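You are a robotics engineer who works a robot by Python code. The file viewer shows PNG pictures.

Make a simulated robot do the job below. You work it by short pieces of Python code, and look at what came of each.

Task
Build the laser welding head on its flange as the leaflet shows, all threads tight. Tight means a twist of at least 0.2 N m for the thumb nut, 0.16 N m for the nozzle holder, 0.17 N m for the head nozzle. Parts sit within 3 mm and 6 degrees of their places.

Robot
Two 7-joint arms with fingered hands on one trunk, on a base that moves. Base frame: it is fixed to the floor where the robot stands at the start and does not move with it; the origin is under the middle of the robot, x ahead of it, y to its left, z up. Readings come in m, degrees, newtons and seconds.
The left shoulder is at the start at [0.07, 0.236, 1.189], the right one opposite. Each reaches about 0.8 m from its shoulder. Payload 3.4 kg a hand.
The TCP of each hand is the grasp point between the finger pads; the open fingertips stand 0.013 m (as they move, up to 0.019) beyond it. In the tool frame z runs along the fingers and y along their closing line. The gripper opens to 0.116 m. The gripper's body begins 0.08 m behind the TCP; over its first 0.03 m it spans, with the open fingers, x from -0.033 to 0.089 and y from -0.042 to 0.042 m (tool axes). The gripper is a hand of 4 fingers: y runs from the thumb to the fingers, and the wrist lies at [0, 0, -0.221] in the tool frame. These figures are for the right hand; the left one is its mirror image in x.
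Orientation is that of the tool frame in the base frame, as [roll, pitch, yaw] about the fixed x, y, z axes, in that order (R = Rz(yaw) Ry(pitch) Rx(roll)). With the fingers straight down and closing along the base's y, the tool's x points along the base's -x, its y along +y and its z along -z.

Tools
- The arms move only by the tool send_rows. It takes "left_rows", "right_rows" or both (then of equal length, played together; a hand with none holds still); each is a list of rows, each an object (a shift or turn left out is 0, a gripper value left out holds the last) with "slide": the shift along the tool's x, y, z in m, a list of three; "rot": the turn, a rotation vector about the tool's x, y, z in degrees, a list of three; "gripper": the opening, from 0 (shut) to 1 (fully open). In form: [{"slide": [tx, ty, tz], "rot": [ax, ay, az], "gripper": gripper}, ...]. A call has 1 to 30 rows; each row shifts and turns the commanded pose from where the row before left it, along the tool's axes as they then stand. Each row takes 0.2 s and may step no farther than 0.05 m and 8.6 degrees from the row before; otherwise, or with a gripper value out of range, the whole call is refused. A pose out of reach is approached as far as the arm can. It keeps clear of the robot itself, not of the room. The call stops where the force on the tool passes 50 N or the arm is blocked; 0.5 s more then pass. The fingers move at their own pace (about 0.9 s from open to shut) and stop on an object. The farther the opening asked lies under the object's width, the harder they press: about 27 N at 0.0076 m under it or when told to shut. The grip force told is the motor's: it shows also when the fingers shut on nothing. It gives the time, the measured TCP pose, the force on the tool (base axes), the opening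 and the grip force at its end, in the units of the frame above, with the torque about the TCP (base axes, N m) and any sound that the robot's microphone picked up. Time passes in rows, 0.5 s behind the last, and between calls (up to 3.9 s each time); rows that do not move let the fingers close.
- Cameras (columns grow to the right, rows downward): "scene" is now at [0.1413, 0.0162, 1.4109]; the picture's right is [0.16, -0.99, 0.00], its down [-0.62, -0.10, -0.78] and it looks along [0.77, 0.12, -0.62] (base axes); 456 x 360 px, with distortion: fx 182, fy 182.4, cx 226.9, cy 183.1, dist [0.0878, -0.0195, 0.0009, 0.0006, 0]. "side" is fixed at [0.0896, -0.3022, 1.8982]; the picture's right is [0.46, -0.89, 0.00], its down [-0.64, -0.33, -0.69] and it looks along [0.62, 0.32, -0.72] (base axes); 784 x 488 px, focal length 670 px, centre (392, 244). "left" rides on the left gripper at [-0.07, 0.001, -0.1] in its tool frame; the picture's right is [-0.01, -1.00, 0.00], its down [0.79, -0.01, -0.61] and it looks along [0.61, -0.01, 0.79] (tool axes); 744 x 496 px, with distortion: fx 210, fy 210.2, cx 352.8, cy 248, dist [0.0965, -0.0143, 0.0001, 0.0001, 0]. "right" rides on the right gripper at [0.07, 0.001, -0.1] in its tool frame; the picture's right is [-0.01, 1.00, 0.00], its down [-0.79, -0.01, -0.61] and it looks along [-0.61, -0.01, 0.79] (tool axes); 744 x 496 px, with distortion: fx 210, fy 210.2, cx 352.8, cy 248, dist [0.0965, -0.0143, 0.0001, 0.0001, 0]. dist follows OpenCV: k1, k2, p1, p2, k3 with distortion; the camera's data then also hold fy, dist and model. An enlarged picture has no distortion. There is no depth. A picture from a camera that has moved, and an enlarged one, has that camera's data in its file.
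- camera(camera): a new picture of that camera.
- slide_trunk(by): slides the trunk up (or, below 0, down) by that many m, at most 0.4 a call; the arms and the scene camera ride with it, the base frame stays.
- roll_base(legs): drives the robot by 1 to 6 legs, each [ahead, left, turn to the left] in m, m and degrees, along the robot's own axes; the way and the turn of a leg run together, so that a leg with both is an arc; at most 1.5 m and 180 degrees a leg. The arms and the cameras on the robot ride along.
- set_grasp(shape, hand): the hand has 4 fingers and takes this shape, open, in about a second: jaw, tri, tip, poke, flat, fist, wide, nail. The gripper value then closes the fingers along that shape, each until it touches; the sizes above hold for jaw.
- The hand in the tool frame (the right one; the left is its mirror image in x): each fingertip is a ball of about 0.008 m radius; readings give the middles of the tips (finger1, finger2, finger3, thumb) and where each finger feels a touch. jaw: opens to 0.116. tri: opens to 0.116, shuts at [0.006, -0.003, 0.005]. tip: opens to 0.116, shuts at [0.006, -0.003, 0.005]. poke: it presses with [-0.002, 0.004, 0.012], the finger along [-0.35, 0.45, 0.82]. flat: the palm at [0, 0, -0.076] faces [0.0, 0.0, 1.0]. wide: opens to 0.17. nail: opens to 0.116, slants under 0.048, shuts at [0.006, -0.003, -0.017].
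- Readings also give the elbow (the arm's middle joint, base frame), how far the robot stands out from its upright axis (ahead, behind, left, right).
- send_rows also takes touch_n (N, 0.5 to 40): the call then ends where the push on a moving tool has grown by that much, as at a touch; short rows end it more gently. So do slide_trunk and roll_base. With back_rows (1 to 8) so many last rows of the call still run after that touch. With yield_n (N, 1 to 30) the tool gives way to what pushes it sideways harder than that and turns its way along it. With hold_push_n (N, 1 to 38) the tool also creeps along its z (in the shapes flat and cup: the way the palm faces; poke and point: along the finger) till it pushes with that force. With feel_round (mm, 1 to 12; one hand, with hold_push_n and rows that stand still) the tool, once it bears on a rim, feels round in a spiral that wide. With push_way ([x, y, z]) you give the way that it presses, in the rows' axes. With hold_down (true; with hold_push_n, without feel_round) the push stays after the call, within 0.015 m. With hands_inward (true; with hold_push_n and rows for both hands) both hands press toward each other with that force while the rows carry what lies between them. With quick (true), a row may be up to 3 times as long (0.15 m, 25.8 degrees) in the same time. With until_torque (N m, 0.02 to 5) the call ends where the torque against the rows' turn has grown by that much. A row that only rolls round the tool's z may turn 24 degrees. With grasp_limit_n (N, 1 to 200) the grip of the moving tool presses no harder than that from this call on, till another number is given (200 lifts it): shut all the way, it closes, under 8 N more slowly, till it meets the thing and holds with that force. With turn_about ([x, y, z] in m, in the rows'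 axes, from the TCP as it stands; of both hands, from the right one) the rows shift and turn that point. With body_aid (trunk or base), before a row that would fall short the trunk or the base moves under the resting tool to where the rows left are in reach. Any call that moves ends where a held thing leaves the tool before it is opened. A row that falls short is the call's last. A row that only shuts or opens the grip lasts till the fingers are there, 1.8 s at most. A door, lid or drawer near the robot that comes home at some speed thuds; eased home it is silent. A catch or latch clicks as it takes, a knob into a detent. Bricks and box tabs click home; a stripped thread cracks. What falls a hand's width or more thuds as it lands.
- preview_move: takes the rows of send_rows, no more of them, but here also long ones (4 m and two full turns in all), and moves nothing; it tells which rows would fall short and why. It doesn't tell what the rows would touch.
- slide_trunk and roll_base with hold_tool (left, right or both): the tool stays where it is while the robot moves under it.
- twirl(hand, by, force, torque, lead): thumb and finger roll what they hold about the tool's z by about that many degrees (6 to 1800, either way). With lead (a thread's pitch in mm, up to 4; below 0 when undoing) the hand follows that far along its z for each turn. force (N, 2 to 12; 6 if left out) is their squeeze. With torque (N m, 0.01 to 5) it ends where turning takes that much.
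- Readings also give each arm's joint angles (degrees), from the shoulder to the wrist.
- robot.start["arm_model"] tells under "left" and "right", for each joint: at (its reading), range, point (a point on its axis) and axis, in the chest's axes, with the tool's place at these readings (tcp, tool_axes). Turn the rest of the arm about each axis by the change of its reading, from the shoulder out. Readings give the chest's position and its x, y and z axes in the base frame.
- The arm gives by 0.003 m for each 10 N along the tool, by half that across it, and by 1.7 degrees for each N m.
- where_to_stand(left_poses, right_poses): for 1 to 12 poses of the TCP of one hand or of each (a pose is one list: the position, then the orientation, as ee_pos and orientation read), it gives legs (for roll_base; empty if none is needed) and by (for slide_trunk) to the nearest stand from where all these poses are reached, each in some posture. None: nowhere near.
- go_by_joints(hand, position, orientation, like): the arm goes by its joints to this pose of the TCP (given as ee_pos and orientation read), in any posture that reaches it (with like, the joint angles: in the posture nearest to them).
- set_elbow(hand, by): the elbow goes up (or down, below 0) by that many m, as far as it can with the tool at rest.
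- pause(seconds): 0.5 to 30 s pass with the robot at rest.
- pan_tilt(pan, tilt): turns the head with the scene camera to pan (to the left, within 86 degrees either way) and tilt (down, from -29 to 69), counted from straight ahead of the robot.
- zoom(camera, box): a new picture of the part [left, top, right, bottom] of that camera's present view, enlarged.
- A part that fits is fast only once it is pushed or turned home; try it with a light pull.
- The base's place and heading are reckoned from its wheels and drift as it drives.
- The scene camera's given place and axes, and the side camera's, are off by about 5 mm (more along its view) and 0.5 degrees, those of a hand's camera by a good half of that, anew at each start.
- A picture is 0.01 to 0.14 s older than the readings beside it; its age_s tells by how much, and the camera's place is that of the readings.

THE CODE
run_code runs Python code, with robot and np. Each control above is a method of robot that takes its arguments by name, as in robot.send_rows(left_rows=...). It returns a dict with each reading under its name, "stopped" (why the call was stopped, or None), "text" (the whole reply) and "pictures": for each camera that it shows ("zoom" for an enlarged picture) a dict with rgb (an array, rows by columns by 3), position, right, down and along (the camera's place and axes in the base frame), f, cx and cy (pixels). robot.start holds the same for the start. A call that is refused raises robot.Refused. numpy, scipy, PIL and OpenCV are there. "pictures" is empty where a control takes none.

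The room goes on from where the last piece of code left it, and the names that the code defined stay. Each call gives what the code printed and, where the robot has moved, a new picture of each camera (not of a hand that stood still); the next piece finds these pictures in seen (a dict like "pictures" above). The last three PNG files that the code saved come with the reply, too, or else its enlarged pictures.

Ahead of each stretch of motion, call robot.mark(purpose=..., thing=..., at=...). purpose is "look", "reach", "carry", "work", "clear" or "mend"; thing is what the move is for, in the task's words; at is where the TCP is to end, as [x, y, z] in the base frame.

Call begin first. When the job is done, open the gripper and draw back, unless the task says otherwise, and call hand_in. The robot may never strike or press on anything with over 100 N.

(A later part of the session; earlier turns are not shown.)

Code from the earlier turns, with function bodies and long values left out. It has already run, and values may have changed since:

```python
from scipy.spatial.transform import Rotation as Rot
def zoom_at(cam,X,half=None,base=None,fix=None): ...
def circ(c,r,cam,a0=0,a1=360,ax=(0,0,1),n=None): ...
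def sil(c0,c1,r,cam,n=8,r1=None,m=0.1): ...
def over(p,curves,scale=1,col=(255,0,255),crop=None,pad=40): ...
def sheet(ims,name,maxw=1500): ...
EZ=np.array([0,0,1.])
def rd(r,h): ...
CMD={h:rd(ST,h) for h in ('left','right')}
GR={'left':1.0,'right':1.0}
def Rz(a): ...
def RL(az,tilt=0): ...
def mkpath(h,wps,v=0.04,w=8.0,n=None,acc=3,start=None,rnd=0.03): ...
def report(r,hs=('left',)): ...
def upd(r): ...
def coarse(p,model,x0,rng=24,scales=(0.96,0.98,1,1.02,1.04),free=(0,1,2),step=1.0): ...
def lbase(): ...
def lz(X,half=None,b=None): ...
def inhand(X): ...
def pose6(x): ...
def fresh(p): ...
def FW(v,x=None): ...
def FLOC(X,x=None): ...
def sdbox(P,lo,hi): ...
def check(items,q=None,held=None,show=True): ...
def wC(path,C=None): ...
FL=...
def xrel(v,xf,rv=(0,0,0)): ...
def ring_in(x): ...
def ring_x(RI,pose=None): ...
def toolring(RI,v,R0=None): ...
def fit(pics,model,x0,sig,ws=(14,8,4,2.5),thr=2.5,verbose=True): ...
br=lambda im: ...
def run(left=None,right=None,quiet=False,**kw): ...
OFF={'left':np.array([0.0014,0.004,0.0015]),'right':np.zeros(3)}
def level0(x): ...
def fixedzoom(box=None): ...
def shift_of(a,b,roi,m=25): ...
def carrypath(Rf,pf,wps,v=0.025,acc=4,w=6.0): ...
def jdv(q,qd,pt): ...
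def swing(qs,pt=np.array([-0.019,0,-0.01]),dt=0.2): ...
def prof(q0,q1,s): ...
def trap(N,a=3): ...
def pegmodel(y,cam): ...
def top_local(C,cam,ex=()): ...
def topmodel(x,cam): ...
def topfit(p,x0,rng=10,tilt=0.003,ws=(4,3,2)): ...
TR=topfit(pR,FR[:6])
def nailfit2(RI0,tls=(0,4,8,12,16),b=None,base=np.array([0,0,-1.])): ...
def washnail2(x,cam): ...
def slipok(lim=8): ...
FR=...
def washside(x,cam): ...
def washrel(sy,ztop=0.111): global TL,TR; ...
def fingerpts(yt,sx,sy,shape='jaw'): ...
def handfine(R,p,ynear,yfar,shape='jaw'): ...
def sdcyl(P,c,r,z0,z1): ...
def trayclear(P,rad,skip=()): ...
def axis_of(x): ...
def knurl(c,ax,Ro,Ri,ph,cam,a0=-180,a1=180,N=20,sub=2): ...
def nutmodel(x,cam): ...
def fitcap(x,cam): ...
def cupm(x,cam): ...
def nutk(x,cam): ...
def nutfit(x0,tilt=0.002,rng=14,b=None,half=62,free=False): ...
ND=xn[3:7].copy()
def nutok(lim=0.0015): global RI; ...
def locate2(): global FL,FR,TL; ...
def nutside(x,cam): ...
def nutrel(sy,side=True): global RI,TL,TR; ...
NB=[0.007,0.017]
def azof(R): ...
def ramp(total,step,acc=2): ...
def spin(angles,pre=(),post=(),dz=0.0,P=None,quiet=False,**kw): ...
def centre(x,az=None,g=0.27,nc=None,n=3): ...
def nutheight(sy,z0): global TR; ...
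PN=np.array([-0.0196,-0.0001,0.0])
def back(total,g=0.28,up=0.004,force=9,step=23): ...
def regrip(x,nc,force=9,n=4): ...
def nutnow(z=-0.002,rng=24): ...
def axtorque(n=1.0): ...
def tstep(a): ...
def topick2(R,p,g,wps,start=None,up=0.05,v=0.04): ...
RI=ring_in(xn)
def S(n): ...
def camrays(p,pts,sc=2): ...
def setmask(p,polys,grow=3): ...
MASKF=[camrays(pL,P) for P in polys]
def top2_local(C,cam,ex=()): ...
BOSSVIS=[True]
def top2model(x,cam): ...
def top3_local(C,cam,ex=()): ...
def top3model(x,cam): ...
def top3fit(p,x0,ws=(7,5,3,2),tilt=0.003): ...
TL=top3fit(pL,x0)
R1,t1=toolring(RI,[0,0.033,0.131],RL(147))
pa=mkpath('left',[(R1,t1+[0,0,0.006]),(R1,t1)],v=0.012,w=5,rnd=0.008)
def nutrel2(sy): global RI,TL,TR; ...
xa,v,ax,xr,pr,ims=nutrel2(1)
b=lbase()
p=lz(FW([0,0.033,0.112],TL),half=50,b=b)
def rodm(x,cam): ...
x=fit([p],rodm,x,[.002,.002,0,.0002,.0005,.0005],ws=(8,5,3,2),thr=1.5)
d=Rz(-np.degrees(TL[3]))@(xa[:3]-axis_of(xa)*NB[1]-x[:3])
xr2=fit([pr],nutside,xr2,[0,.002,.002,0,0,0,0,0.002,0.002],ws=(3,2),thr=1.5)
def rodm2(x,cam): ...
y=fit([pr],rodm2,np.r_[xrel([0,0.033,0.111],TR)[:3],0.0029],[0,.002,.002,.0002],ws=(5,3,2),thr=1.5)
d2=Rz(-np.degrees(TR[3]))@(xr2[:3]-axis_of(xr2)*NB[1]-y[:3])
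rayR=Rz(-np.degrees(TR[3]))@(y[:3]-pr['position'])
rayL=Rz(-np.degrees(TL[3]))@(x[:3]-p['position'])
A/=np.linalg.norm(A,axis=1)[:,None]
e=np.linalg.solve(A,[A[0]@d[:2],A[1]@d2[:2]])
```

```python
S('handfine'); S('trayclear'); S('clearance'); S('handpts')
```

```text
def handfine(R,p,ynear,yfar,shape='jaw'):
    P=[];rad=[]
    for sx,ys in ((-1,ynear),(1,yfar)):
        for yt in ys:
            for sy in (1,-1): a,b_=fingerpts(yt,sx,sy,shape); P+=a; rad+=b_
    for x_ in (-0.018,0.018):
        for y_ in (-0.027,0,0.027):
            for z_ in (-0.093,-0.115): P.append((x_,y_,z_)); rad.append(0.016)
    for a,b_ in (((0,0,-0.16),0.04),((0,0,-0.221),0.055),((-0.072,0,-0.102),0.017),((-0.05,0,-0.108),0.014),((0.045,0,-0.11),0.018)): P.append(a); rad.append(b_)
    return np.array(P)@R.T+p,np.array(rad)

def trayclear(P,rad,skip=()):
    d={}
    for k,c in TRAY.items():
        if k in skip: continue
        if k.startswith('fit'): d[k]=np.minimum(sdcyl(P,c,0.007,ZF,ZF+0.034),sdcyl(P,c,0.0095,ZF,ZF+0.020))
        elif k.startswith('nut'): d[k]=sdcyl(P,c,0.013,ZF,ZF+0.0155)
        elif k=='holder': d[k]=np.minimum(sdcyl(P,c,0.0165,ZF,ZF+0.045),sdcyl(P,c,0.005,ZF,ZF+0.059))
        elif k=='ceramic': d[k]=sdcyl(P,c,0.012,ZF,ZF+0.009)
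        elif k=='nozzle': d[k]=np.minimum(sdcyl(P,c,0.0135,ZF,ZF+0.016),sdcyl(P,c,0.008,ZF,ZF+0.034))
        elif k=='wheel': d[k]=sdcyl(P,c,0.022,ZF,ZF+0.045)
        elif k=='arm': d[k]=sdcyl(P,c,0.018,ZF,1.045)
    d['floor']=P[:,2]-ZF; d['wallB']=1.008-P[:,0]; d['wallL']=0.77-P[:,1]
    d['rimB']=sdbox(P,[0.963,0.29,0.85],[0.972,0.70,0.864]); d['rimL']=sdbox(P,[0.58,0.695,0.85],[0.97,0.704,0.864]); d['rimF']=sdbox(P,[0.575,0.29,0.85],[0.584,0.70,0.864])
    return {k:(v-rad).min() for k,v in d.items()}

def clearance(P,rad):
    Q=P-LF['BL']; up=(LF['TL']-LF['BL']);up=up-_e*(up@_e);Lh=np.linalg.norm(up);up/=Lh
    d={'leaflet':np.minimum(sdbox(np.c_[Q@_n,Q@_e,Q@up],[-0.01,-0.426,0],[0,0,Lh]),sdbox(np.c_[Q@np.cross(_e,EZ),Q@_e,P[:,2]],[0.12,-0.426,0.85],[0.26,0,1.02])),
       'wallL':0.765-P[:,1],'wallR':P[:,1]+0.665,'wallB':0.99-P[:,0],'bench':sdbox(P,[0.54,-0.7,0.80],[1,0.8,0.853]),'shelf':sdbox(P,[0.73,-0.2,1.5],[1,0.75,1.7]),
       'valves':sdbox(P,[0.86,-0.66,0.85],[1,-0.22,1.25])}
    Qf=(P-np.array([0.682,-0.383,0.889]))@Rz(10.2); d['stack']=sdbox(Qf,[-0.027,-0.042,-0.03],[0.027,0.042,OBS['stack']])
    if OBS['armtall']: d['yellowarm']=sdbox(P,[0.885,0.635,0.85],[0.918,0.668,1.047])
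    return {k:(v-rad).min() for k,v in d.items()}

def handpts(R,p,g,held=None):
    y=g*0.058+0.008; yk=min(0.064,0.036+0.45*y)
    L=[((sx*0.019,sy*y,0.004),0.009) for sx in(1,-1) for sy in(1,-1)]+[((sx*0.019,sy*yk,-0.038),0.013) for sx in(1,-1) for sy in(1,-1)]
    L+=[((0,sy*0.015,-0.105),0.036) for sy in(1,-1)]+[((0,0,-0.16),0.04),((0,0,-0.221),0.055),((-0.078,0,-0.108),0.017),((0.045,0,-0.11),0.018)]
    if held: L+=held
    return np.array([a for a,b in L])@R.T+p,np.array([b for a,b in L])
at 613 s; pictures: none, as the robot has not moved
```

```python
S('fingerpts')
PF=np.array([0.0187,0.0,0.0])
def flclear(P,rad,nuts=(-1,),extra={}):
    Q=(P-FL[:3])@Rz(np.degrees(FL[3])); d={'boss':sdcyl(Q,(0,0),0.010,0.09,0.102),'cover':sdbox(Q,[-.027,-.042,-0.02],[.027,.042,0.094])}
    for sy in nuts: d['nut%d'%sy]=sdcyl(Q,(0,sy*0.033),0.013,0.097,0.1135)
    for k,f in extra.items(): d[k]=f(Q)
    return {k:round(float((v-rad).min())*1000,1) for k,v in d.items()}
for ztop,nz,yn,yf,up in ((0.1176,-0.0019,[0.008],[0.0185],0),(0.1156,-0.0003,[0.008],[0.0185],0),(0.1145,0.0003,[0.008],[0.0185],0),(0.1156,0,[0.024],[0.024],0.004),(0.1145,0,[0.024],[0.024],0.008)):
    out=[]
    for az in range(-165,160,15):
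        R=RL(az); t=FW([0,0.033,ztop+up])-R@np.array([0.0187,0,nz+0.0027]); P,rad=handfine(R,t,yn,yf); c=flclear(P,rad); out.append((az,c))
    print(ztop,yn,up,{k:min((c[k],az) for az,c in out) for k in out[0][1]})
```

```text
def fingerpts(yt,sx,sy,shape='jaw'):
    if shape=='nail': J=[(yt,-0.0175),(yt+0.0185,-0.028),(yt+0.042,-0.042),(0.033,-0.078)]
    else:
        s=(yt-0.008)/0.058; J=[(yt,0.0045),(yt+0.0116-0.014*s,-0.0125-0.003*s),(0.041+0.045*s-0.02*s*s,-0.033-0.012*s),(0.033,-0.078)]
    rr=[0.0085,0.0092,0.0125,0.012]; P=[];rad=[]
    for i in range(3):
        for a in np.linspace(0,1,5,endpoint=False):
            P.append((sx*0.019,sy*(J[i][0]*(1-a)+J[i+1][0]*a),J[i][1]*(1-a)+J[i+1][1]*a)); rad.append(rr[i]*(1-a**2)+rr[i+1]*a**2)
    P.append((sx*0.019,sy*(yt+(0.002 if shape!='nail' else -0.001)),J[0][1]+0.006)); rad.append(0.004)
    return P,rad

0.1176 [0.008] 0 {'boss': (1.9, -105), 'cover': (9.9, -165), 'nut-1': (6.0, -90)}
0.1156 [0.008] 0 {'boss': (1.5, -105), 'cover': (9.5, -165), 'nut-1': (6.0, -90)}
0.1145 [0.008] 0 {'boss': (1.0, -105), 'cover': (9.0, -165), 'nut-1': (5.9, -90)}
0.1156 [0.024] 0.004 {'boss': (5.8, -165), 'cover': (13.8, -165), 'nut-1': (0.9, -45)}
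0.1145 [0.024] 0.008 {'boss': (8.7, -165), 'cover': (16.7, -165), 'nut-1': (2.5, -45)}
at 613 s; pictures: none, as the robot has not moved
```

```python
R1,t1=CMD['left']; c=-Rz(np.degrees(TL[3]))@np.array([0.0001,-0.001,0])*0.85
pa=mkpath('left',[(R1,t1+c-EZ*0.002),(R1,t1+c-EZ*0.0155)],v=0.003,acc=1,rnd=0.001)
print(len(pa))
robot.mark(purpose='carry',thing='second thumb nut',at=[float(a) for a in pa[-1][1]])
r=run(left=pa,touch_n=3)
print(r.get('left_touch'))
xa,v,ax,xr,pr,ims=nutrel2(1)
sheet(ims,'a.png')
```

```text
7
t 614.3 stopped None
  left [ 0.6556 -0.345   1.0063] err [-0.4  0.3  2.1] [-0.18 -0.3   0.01] F [-2.0, -0.8, 2.0] T [-0.01, 0.0, -0.05] gap 0.0043 14.3 
   q [87.5, 30.4, -90.8, 102.4, -91.4, 88.5, 158.6] elb [0.6913, -0.0439, 1.2371] chest z 1.2504
  > left joints allow a turn about the tool's z of: [330.0, -10.0]
[None, [0.0195, 0.0127, 0.0032], [0.0184, -0.012, 0.0025], None]
  fit: inl 108/283 med 0.11 px
  top3 [ 676.6196 -386.9069  888.6614] [10.9717  0.2096  0.0788]
  nut sc 0.80 tilt [ 0.2771 -0.466 ] in hand [17.7932  0.3014 -2.3047] phase 12.0
L: nut top [  0.108   -0.4185 117.2704] bottom [  0.077   -0.3293 100.2707] tilt [ 0.1045 -0.3005]
  fit: inl 154/223 med 0.36 px
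at 614 s; pictures: scene, left, side, a.png
```

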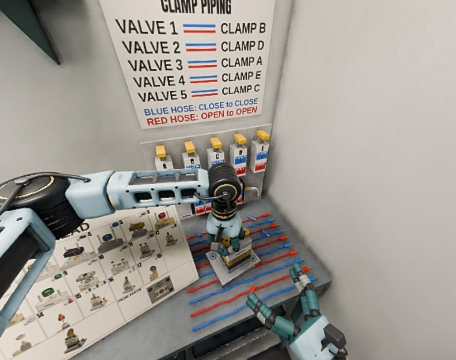

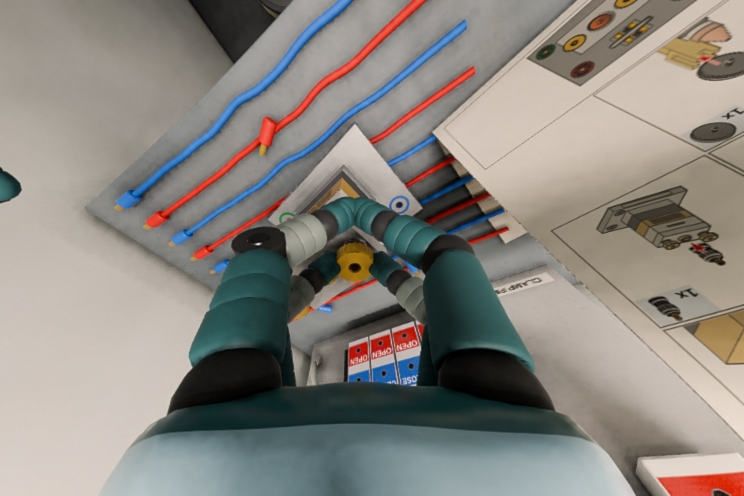

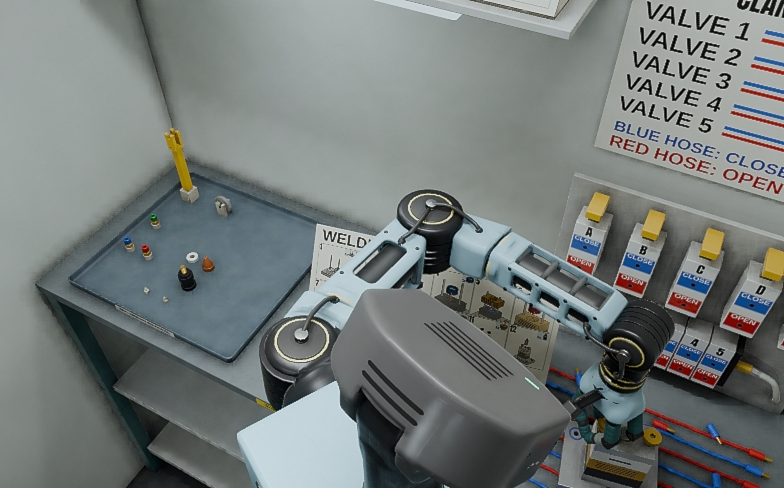

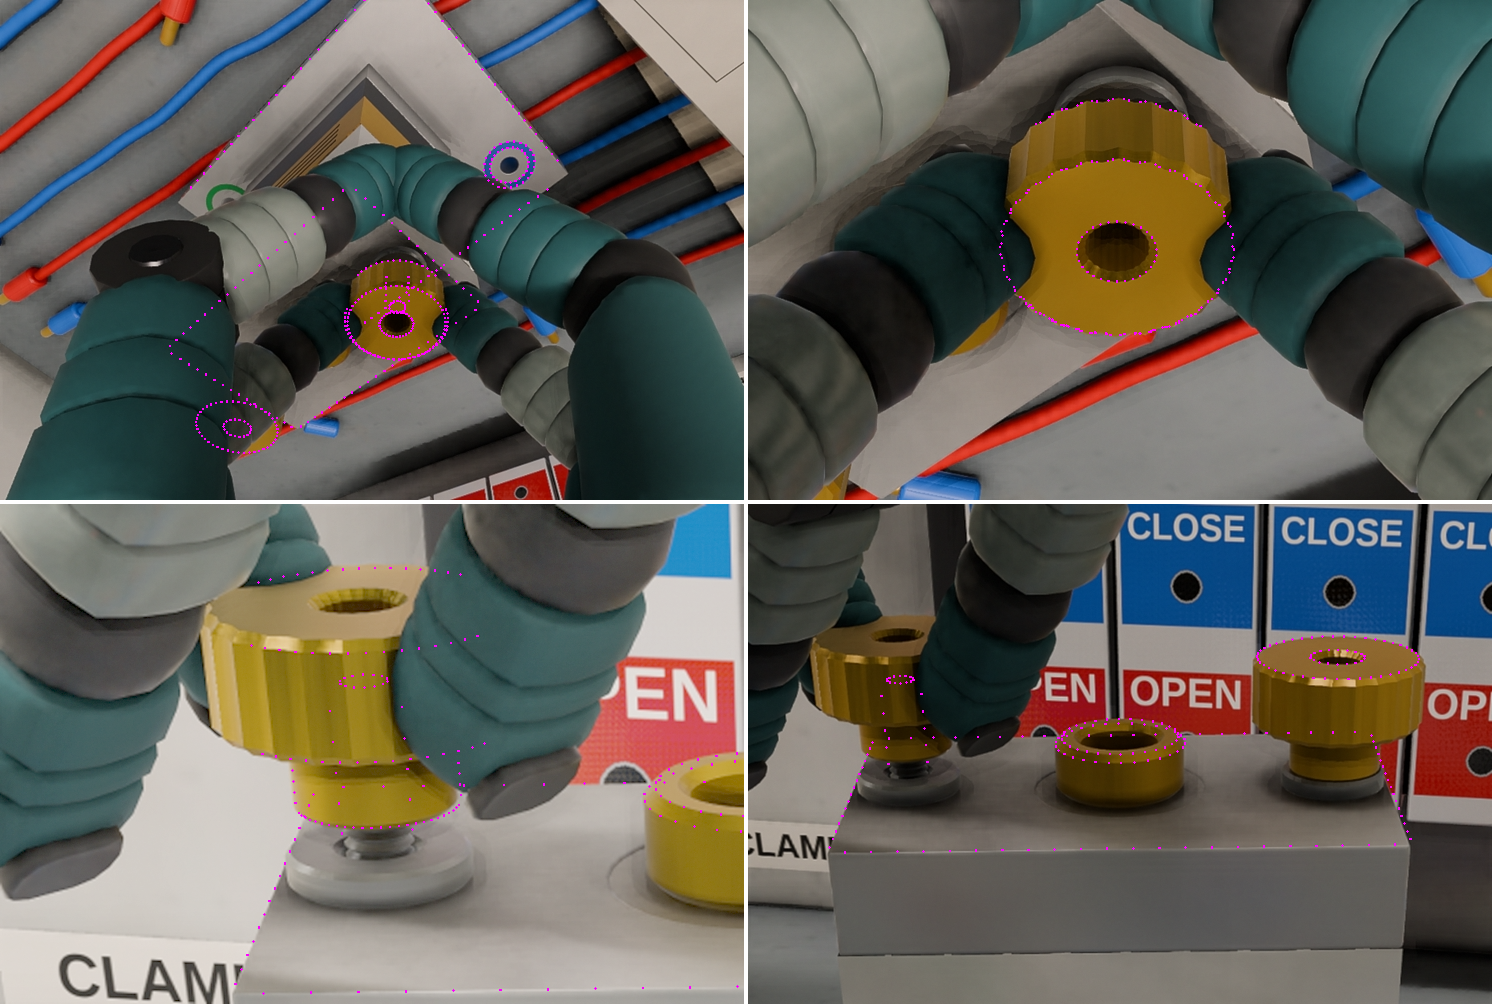

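```python
def spin(angles,pre=(),post=(),dz=0.0,P=None,quiet=False,axis=None,**kw):
    """rows that roll about the pinch axis; pre/post: lists of (dz, gripper)"""
    P=PN if P is None else np.array(P); R,t=CMD['left']; rows=[]; g=GR['left']; A=np.array([0,0,1.]) if axis is None else np.array(axis)/np.linalg.norm(axis)
    def still(L):
        nonlocal g
        for z,gg in L:
            row={'slide':[float(a) for a in A*z]}
            if gg is not None and abs(gg-g)>1e-6: row['gripper']=float(gg); g=gg
            rows.append(row)
    still(pre); tot=sum(angles)
    for a in angles: rows.append({'rot':[float(k) for k in A*a],'slide':[float(k) for k in A*dz*a/tot]} if dz else {'rot':[float(k) for k in A*a]})
    still(post)
    r=robot.send_rows(left_rows=rows,turn_about=[float(a) for a in P],**kw); upd(r); Rm,pm=rd(r,'left')
    Z=sum(np.dot(rw.get('slide',[0,0,0]),A) for rw in rows)
    if r['stopped']:
        import re; m=re.search(r'row (\d+)',r['stopped']); k=int(m.group(1)) if m else len(rows)
        exp=sum(np.dot(rw.get('rot',[0,0,0]),A) for rw in rows[:k]); M=R.T@Rm; th=np.degrees(np.arctan2(M[1,0],M[0,0])); tot=exp+((th-exp+180)%360-180)
        Z=sum(np.dot(rw.get('slide',[0,0,0]),A) for rw in rows[:k]); g=GR['left']
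        for rw in rows[:k]: g=rw.get('gripper',g)
    R2=R@Rot.from_rotvec(A*np.radians(tot)).as_matrix(); t2=t+R@P-R2@P+R@A*Z
    if kw.get('hold_push_n'): t2[2]=pm[2]-OFF['left'][2]
    CMD['left']=(R2,t2); GR['left']=g
    if not quiet or r['stopped']: report(r)
    F=np.array(r['left_force']); T=np.array(r['left_wrist_torque']); ta=T-np.cross(R2@P,F)
    print('  turned %.1f az %.1f axis torque %.3f'%(tot,azof(R2),ta[2]),r.get('left_touch')); return r,tot
PN_near=PN.copy(); PN=np.array([0.0187,0.0003,0.002])
def nutnow(z=-0.002,rng=24): return nutfit(np.r_[CMD['left'][1]+CMD['left'][0]@np.array([PN[0]-0.0008,0,z]),ND,0,0],tilt=0.003,rng=rng)
def nutheight(sy,z0):
    global TR
    BOSSVIS[0]=True; pR=fresh(zoom_at('right',FW([0,0,0.10],FR),half=45)); TR=fit([pR],top2model,TR,[.002,.002,.002,0.01,.002,.002],ws=(3,2),thr=2.0,verbose=False); BOSSVIS[0]=False
    pr=zoom_at('right',FW([0,sy*0.033,z0-0.010],TR),half=25)
    x=np.r_[xrel([0,sy*0.033,z0],TR)[:3],ND,0,0]; x=coarse(pr,nutside,x,rng=20,scales=(1,),free=(1,2)); x=fit([pr],nutside,x,[0,.002,.002,0,0,0,0,0.002,0.002],ws=(3,2),thr=1.5)
    v=FLOC(x[:3],TR); print('R: nut top',v*1000); return v[2],br(over(pr,nutside(x,pr)))
TR=fit([fresh(zoom_at('right',FW([0,0,0.10],FR),half=45))],top2model,FR[:6],[.004,.004,.004,0.02,.003,.003],ws=(6,4,3,2),thr=2.0)
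z0,im0=nutheight(1,0.1175)
robot.mark(purpose='work',thing='second thumb nut',at=[float(a) for a in CMD['left'][1]])
A=-CMD['left'][0].T@EZ
r,tot=spin(ramp(312,13.5,acc=2),dz=0.0009,axis=A,quick=True,until_torque=0.15)
TURN2=[tot]
z1,im1=nutheight(1,0.1167); xa,p=nutnow()
sheet([im0,im1,over(p,nutk(xa,p))],'a.png')
```

```text
fit: inl 105/163 med 0.40 px
  fit: inl 35/78 med 0.71 px
R: nut top [ -0.0561  32.714  117.5074]
t 620.1 stopped None
  left [ 0.6527 -0.359   1.0056] err [-0.6  1.3  2.3] [-0.21 -0.31  0.31] F [0.9, 0.6, 1.2] T [-0.01, -0.06, 0.02] gap 0.0044 13.8 
   q [89.1, 28.1, -92.9, 100.7, -90.6, 85.7, -152.6] elb [0.6906, -0.0529, 1.2442] chest z 1.2504
  > left joints allow a turn about the tool's z of: [10.0, -320.0]
  turned 312.0 az -165.0 axis torque 0.013 [None, [0.0179, 0.0123, 0.0035], [0.0188, -0.0122, 0.0035], None]
  fit: inl 17/78 med 0.32 px
R: nut top [  0.003   33.0113 116.5272]
  nut sc 0.78 tilt [ 0.1897 -0.1507] in hand [18.3912  0.3706 -2.8926] phase 2.0
at 620 s; pictures: scene, left, side, a.png
```

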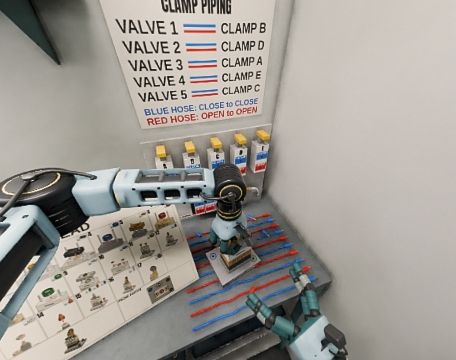

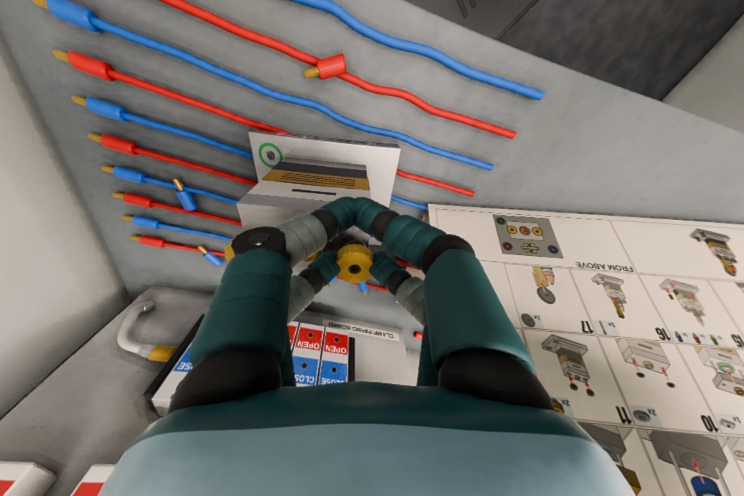

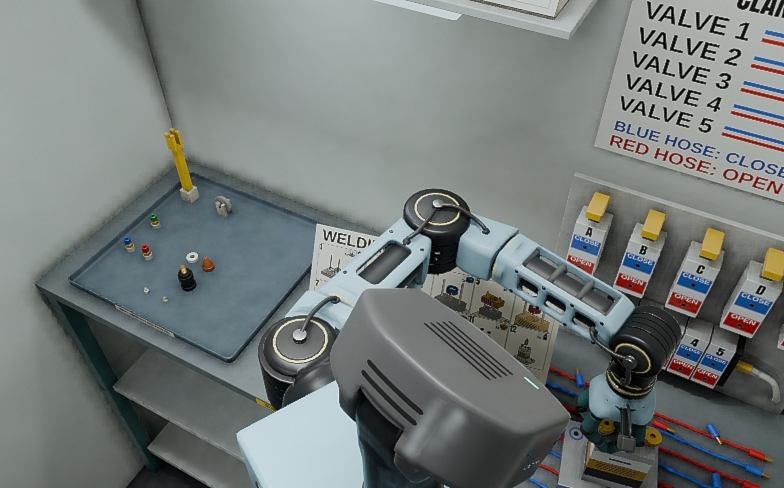

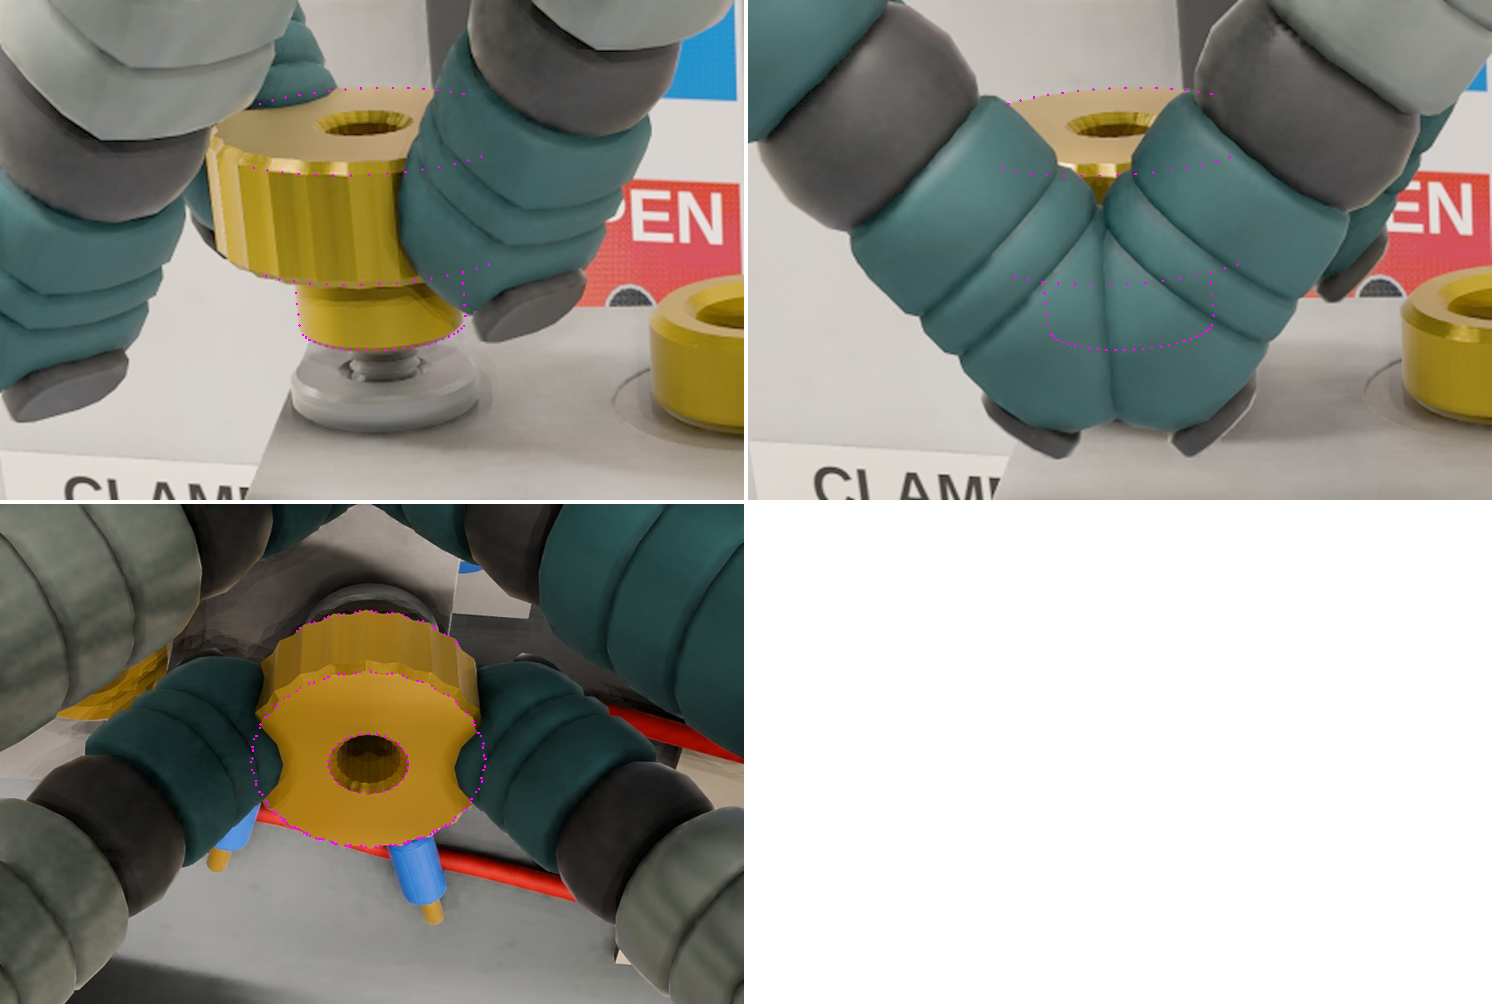

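```python
def retn(Pw,az1,g=0.28,up=0.010,P=None,step=23,az0=None,pre=1):
    """open, lift, turn back about the vertical through Pw (world point where tool point P ends)"""
    P=PN if P is None else P; R,t=CMD['left']; a0=azof(R) if az0 is None else az0; P0=t+R@P
    tot=(az1-a0)%360; an=np.cumsum(ramp(tot,step,acc=2)); E=R@RL(a0).T; ev=Rot.from_matrix(E).as_rotvec()
    path=[(R,t,g)]*pre+[(R,t+EZ*up*0.6,g)]
    for a in an:
        s=a/tot; Ra=Rot.from_rotvec(ev*(1-s)).as_matrix()@RL(a0+a); h=up*min(1,0.6+a/20,(tot-a)/70)
        path.append((Ra,P0*(1-s)+Pw*s+EZ*h-Ra@P,g))
    return path
Rn,tn=CMD['left']; Pw=tn+Rn@PN; print(Pw,xa[:3]+Rn@np.array([0.0008,0.0002,0]))
AX2=np.array([*(FW([0,0.033,0],TL)[:2]+(RL(147)@np.array([0.0008,0.0002,0]))[:2]),0]); print(AX2,FW([0,0,0.1166],TL)[2],xa[2])
nz=-0.001
Pw=np.r_[AX2[:2],xa[2]+nz-PN[2]]
pa=retn(Pw,148)
print(len(pa),pa[-1][1],min(min(flclear(*handfine(R,p,[0.024],[0.024])).values()) for R,p,g in pa),[round(flclear(*handfine(R,p,[0.024],[0.024]))['nut-1']) for R,p,g in pa]); q=check(wC(pa))
```

```text
[ 0.6714 -0.3557  1.0008] [ 0.6721 -0.3558  1.0057]
[ 0.6709 -0.3551  0.    ] 1.0052613941742008 1.0057219355689289
18 [ 0.6552 -0.3449  1.0047] -3.5 [16, 19, 21, 16, 3, 5, 15, 3, 6, 20, 21, 24, 32, 41, 48, 39, 33, 29]
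n 18 ik err 0.0 dq 24 qmin [  89.   25.  -94.   92.  -91.   85. -154.] qmax [ 91.  33. -92. 103. -89.  87. 160.] end [ 90.  30. -94. 103. -91.  86. 160.] 
   {'hand-stack': (-0.014, 0)}
at 620 s; pictures: none, as the robot has not moved
```

```python
FL[:4]=TL[:4]
BIAS=np.array([0.0008,0.0002,0.0027])
def hf(R,p,yn,yf,shape='jaw'): return handfine(R,p-R@BIAS,yn,yf,shape)
for R,p,g in pa[:9]: print(round(azof(R)),flclear(*hf(R,p,[0.024],[0.024])))
```

```text
-165 {'boss': 0.6, 'cover': 8.6, 'nut-1': 16.9}
-165 {'boss': 6.6, 'cover': 14.6, 'nut-1': 19.3}
-158 {'boss': 10.2, 'cover': 18.2, 'nut-1': 21.5}
-143 {'boss': 11.1, 'cover': 18.4, 'nut-1': 15.8}
-120 {'boss': 12.0, 'cover': 18.3, 'nut-1': 3.6}
-98 {'boss': 12.8, 'cover': 18.3, 'nut-1': 5.4}
-76 {'boss': 16.6, 'cover': 18.4, 'nut-1': 13.7}
-53 {'boss': 12.5, 'cover': 18.6, 'nut-1': 3.7}
-31 {'boss': 13.1, 'cover': 19.2, 'nut-1': 6.3}
at 620 s; pictures: none, as the robot has not moved
```

```python
pa=retn(Pw,148,g=0.27); pa[0]=(pa[0][0],pa[0][1]+EZ*0.0012,pa[0][2])
r=run(left=pa,quick=True)
xa,p=nutnow(z=nz); z2,im=nutheight(1,0.1166)
sheet([over(p,nutk(xa,p)),im],'a.png')
```

```text
t 624.2 stopped None
  left [ 0.6553 -0.3431  1.0063] err [0.1 1.8 1.6] [ 0.2  -0.24  0.3 ] F [0.5, -0.4, 0.7] T [0.0, 0.0, 0.0] gap 0.0318 0.0 
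   q [91.4, 30.4, -94.9, 104.1, -90.3, 85.9, 161.3] elb [0.6904, -0.0432, 1.2512] chest z 1.2476
  > left joints allow a turn about the tool's z of: [330.0, -10.0]
  nut sc 0.90 tilt [ 0.0662 -0.2258] in hand [19.7598  1.7639 -1.1097] phase 2.2
  fit: inl 37/78 med 0.67 px
R: nut top [ -0.02    32.8966 116.5589]
at 624 s; pictures: scene, left, side, a.png
```

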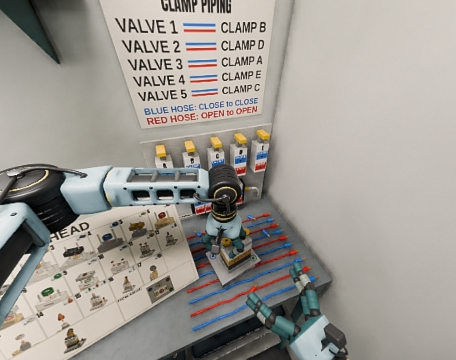

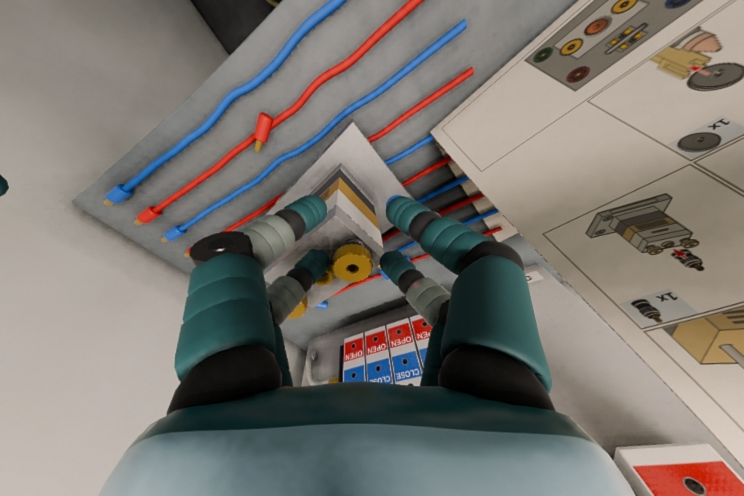

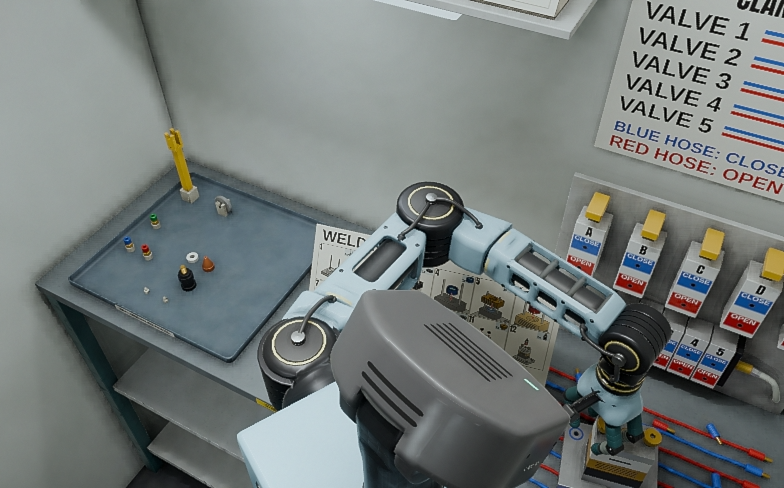

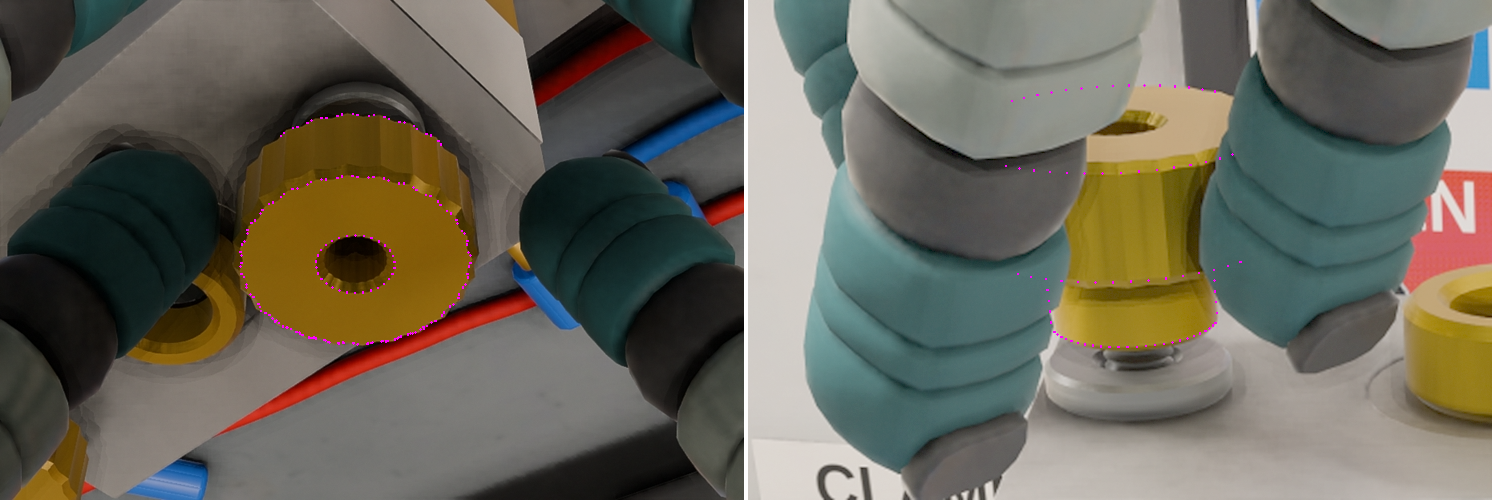

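```python
def stroke2(xa,ztop,total=315,force=9):
    nz=min(0.1156-ztop,0.0003); nc=np.array([PN[0]-0.0009,0.0001,nz])
    regrip(xa,nc,force=force)
    r,tot=spin(ramp(total,13.5,acc=2),dz=total/360*0.001,quick=True,until_torque=0.12); TURN2.append(tot); return r,tot
r,tot=stroke2(xa,0.11655)
Rn,tn=CMD['left']; xb,p=nutnow(z=0.0); z3,im=nutheight(1,0.1157)
sheet([over(p,nutk(xb,p)),im],'a.png')
```

```text
regrip shift [ 1.9598  1.6639 -0.1597]
t 636.3 stopped None
  left [ 0.6519 -0.3603  1.0076] err [-1.3  0.7  3.6] [-0.15 -0.24  0.2 ] F [-1.7, 2.1, -1.8] T [0.03, 0.03, 0.08] gap 0.0082 8.8 
   q [90.2, 27.2, -93.8, 100.6, -90.8, 86.2, -153.8] elb [0.6906, -0.0553, 1.2476] chest z 1.2487
  > left joints allow a turn about the tool's z of: [10.0, -320.0]
  turned 315.0 az -167.0 axis torque 0.035 [None, [0.0196, 0.0121, 0.0035], [0.0182, -0.0144, 0.0048], None]
  nut sc 0.83 tilt [ 0.172  -0.1696] in hand [19.168  -0.9748 -0.1769] phase 11.4
  fit: inl 19/78 med 0.42 px
R: nut top [ -0.0407  32.7927 115.592 ]
at 642 s; pictures: scene, left, side, a.png
```

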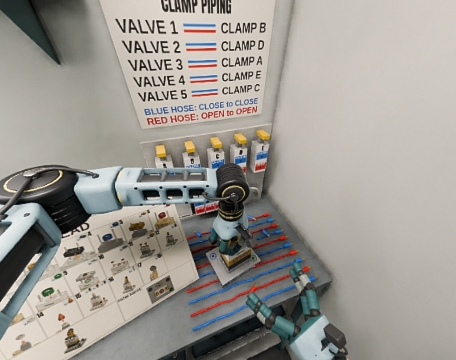

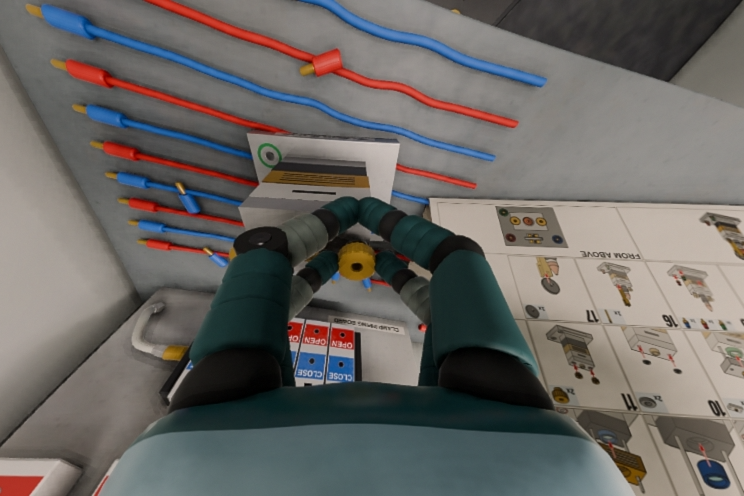

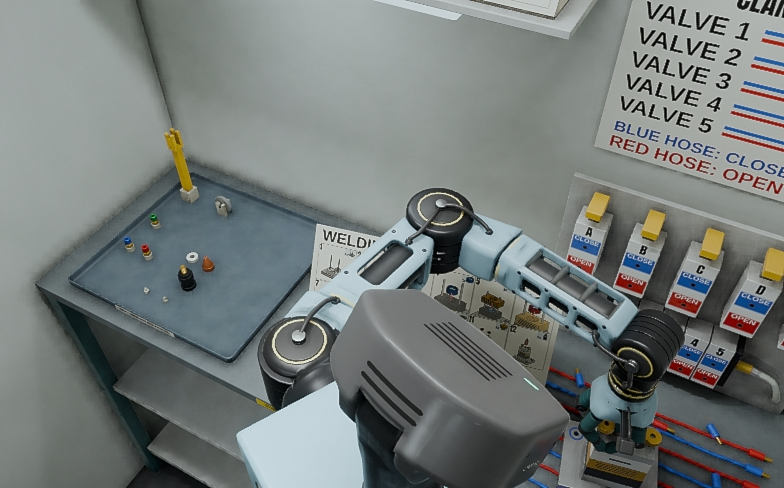

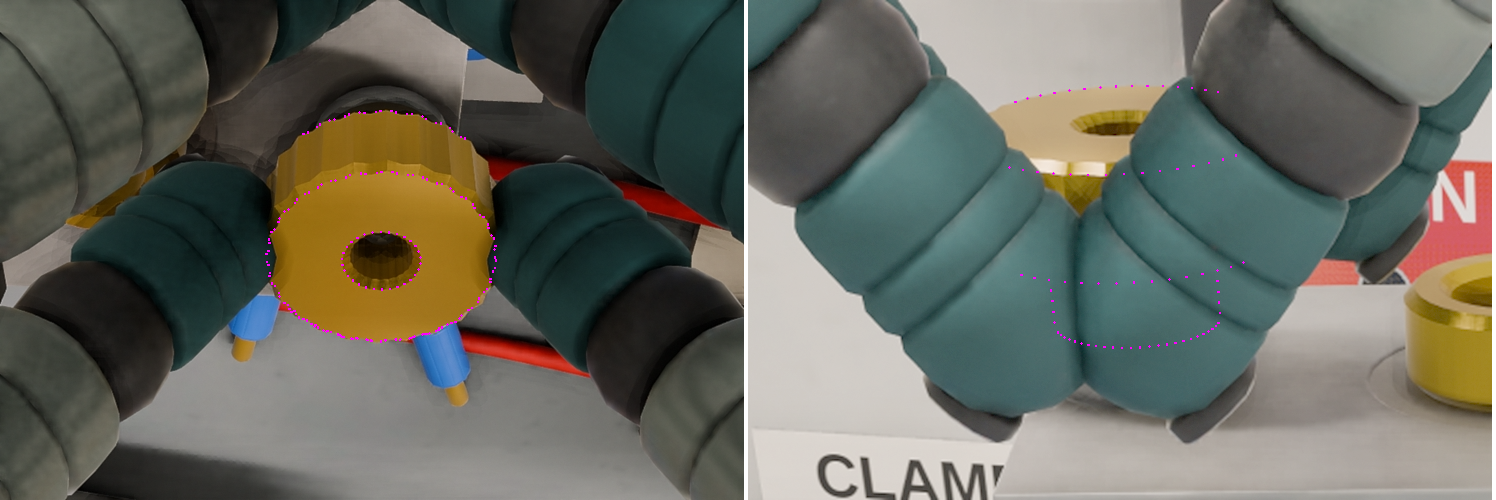

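```python
ims=[]; zt=0.1156
for k in range(2):
    Rn,tn=CMD['left']; Pw=tn+Rn@PN+np.r_[(Rn@(inhand(xb[:3])-np.array([0.0178,0.0001,0])))[:2]*0.3,min(0.1156-zt,0.0003)-inhand(xb[:3])[2]]
    pa=retn(Pw,149,g=0.27); pa[0]=(pa[0][0],pa[0][1]+EZ*0.0012,pa[0][2])
    r=run(left=pa,quick=True,quiet=True)
    if r['stopped']: break
    xa,p=nutnow(z=0); zt,im=nutheight(1,zt)
    r,tot=stroke2(xa,zt,total=318)
    xb,p=nutnow(z=0.0003); zt,im=nutheight(1,zt-0.0009); ims+=[over(p,nutk(xb,p)),im]
    if r['stopped']: break
print(TURN2,sum(TURN2)); sheet(ims,'a.png')
```

```text
nut sc 0.90 tilt [ 0.1843 -0.254 ] in hand [17.8781 -0.2256  0.8376] phase 11.7
  fit: inl 30/78 med 0.64 px
R: nut top [ -0.0233  32.8866 115.6898]
  regrip shift [ 0.0781 -0.3256  0.9274]
t 657.1 stopped None
  left [ 0.6526 -0.3598  1.0057] err [-1.  -0.1  3.2] [ 0.04 -0.2   0.  ] F [-1.6, 0.8, -0.2] T [0.02, 0.03, 0.07] gap 0.0051 9.0 
   q [90.4, 27.2, -94.8, 100.7, -90.9, 85.3, -156.0] elb [0.6905, -0.0566, 1.2514] chest z 1.2526
  > left joints allow a turn about the tool's z of: [10.0, -320.0]
  turned 318.0 az -169.0 axis torque 0.050 [None, [0.0193, 0.012, 0.0036], [0.0179, -0.013, 0.0041], None]
  nut sc 0.82 tilt [ 0.2908 -0.2358] in hand [18.6384 -0.5486  0.127 ] phase 6.7
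  fit: inl 25/78 med 0.31 px
R: nut top [  0.0024  33.0108 114.7567]
  nut sc 0.89 tilt [ 0.3154 -0.205 ] in hand [17.417   0.8111  0.5603] phase 6.9
  fit: inl 30/78 med 0.41 px
R: nut top [ -0.0115  32.9468 114.8787]
  regrip shift [-0.383   0.7111  0.2603]
t 669.6 stopped None
  left [ 0.6519 -0.3599  1.0059] err [-1.4 -0.1  4.3] [ 0.33 -0.14  0.  ] F [-2.0, -0.8, -2.1] T [-0.01, 0.01, 0.02] gap 0.0034 9.3 
   q [93.0, 27.0, -97.1, 100.6, -88.7, 84.1, -156.1] elb [0.688, -0.0574, 1.2578] chest z 1.2496
  > left joints allow a turn about the tool's z of: [10.0, -330.0]
  turned 318.0 az -169.0 axis torque 0.028 [None, [0.0181, 0.0116, 0.0027], [0.0197, -0.0132, 0.0043], None]
  nut sc 0.76 tilt [ 0.3047 -0.2429] in hand [18.6783 -0.816   0.7094] phase 4.0
  fit: inl 14/78 med 0.62 px
R: nut top [ -0.2656  31.6322 112.3589]
[np.float64(312.0), np.float64(315.0), np.float64(318.0), np.float64(318.0)] 1263.0
at 670 s; pictures: scene, left, side, a.png
```

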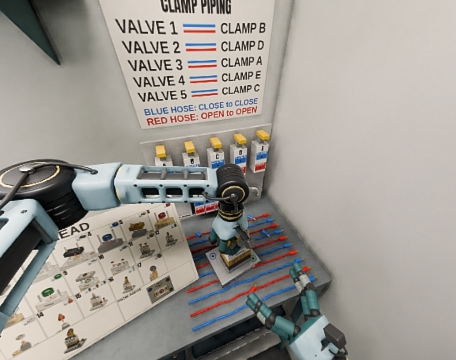

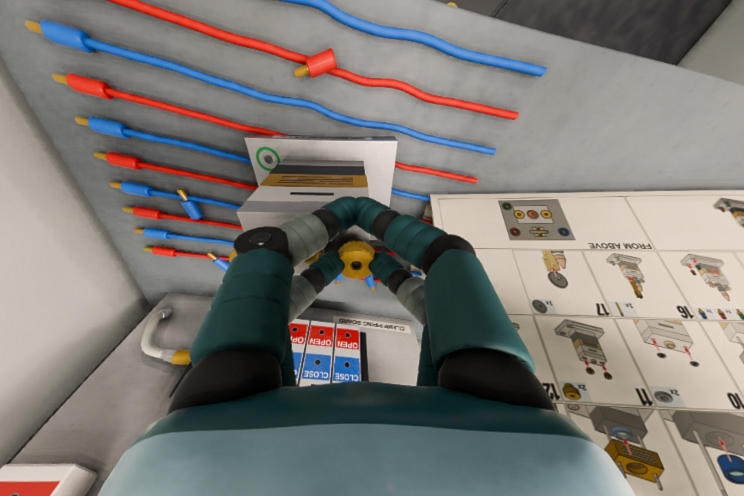

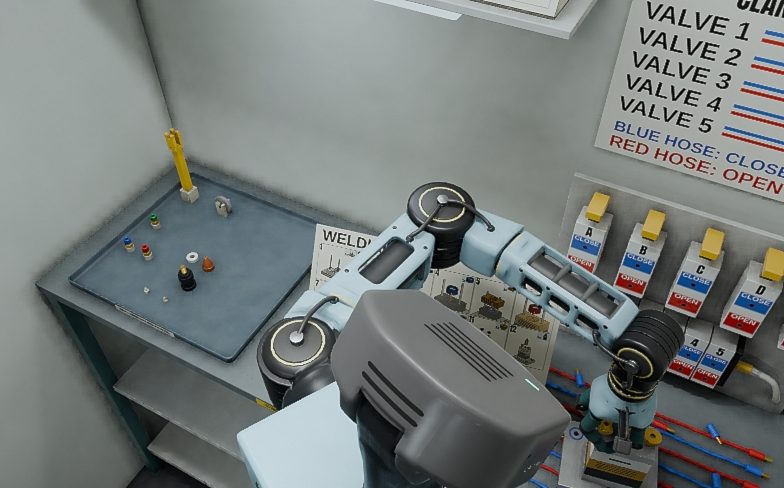

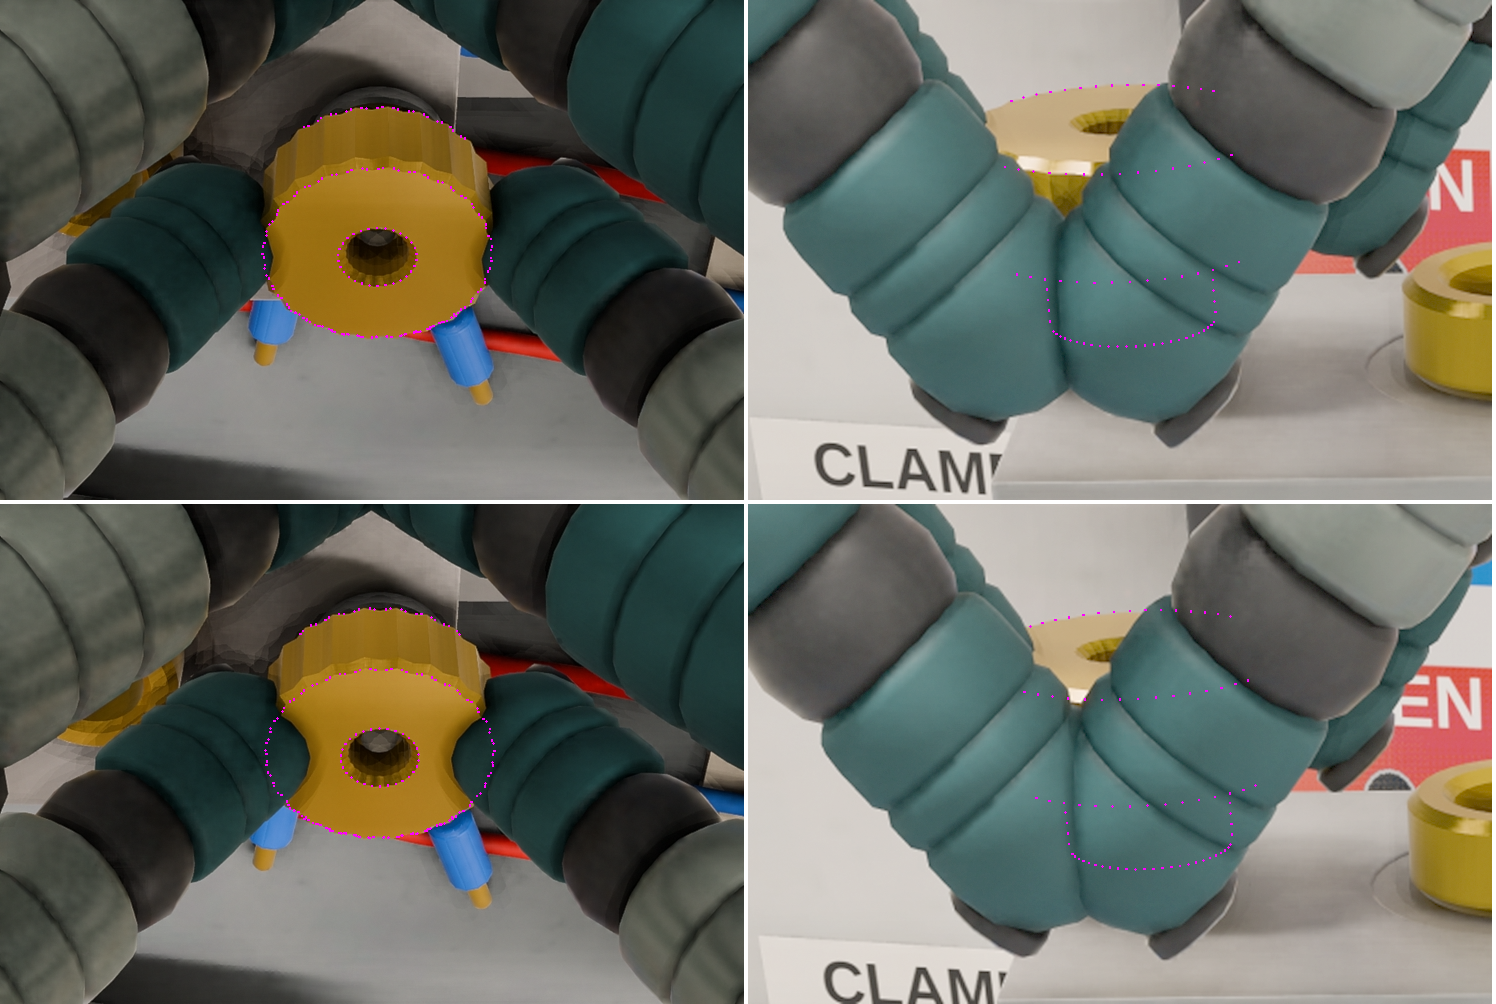

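```python
Rn,tn=CMD['left']; Pw=tn+Rn@PN+np.r_[(Rn@(inhand(xb[:3])-np.array([0.0178,0.0001,0])))[:2]*0.3,-0.0013-inhand(xb[:3])[2]]
pa=retn(Pw,149,g=0.27,up=0.011); pa[0]=(pa[0][0],pa[0][1]+EZ*0.0008,pa[0][2])
r=run(left=pa,quick=True,quiet=True)
xa,p=nutnow(z=-0.0013); zt,im=nutheight(1,0.114); ims=[over(p,nutk(xa,p)),im]
regrip(xa,np.array([0.0178,0.0001,-0.0017]),force=14)
r,tot=spin(ramp(170,13,acc=2),dz=0.0004,quick=True,until_torque=0.15); TURN2.append(tot)
xb,p=nutnow(z=-0.0015); zt,im=nutheight(1,0.1135); ims+=[over(p,nutk(xb,p)),im]; sheet(ims,'a.png')
```

```text
nut sc 0.90 tilt [ 0.2638 -0.0924] in hand [17.4279  0.7121 -0.1608] phase 3.7
  fit: inl 15/78 med 1.02 px
R: nut top [  0.1549  33.8486 115.545 ]
  regrip shift [-0.3721  0.6121  1.5392]
t 681.2 stopped None
  left [ 0.6881 -0.3624  1.0032] err [-0.6  1.1  5.2] [ 0.3  -0.33  0.  ] F [-3.0, 0.4, -1.6] T [-0.02, -0.01, 0.1] gap 0.0039 14.3 
   q [93.9, 26.7, -98.3, 93.8, -87.3, 83.5, -14.7] elb [0.691, -0.0607, 1.2613] chest z 1.2458
  > left joints allow a turn about the tool's z of: [150.0, -190.0]
  turned 170.0 az -21.0 axis torque 0.086 [None, [0.0182, 0.0133, 0.0047], [0.0192, -0.0127, 0.0033], None]
  nut sc 0.85 tilt [0.4814 0.1677] in hand [19.0006  0.6654 -1.9409] phase 8.7
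  fit: inl 21/78 med 0.33 px
R: nut top [  0.015   33.0406 112.4558]
at 681 s; pictures: scene, left, side, a.png
```

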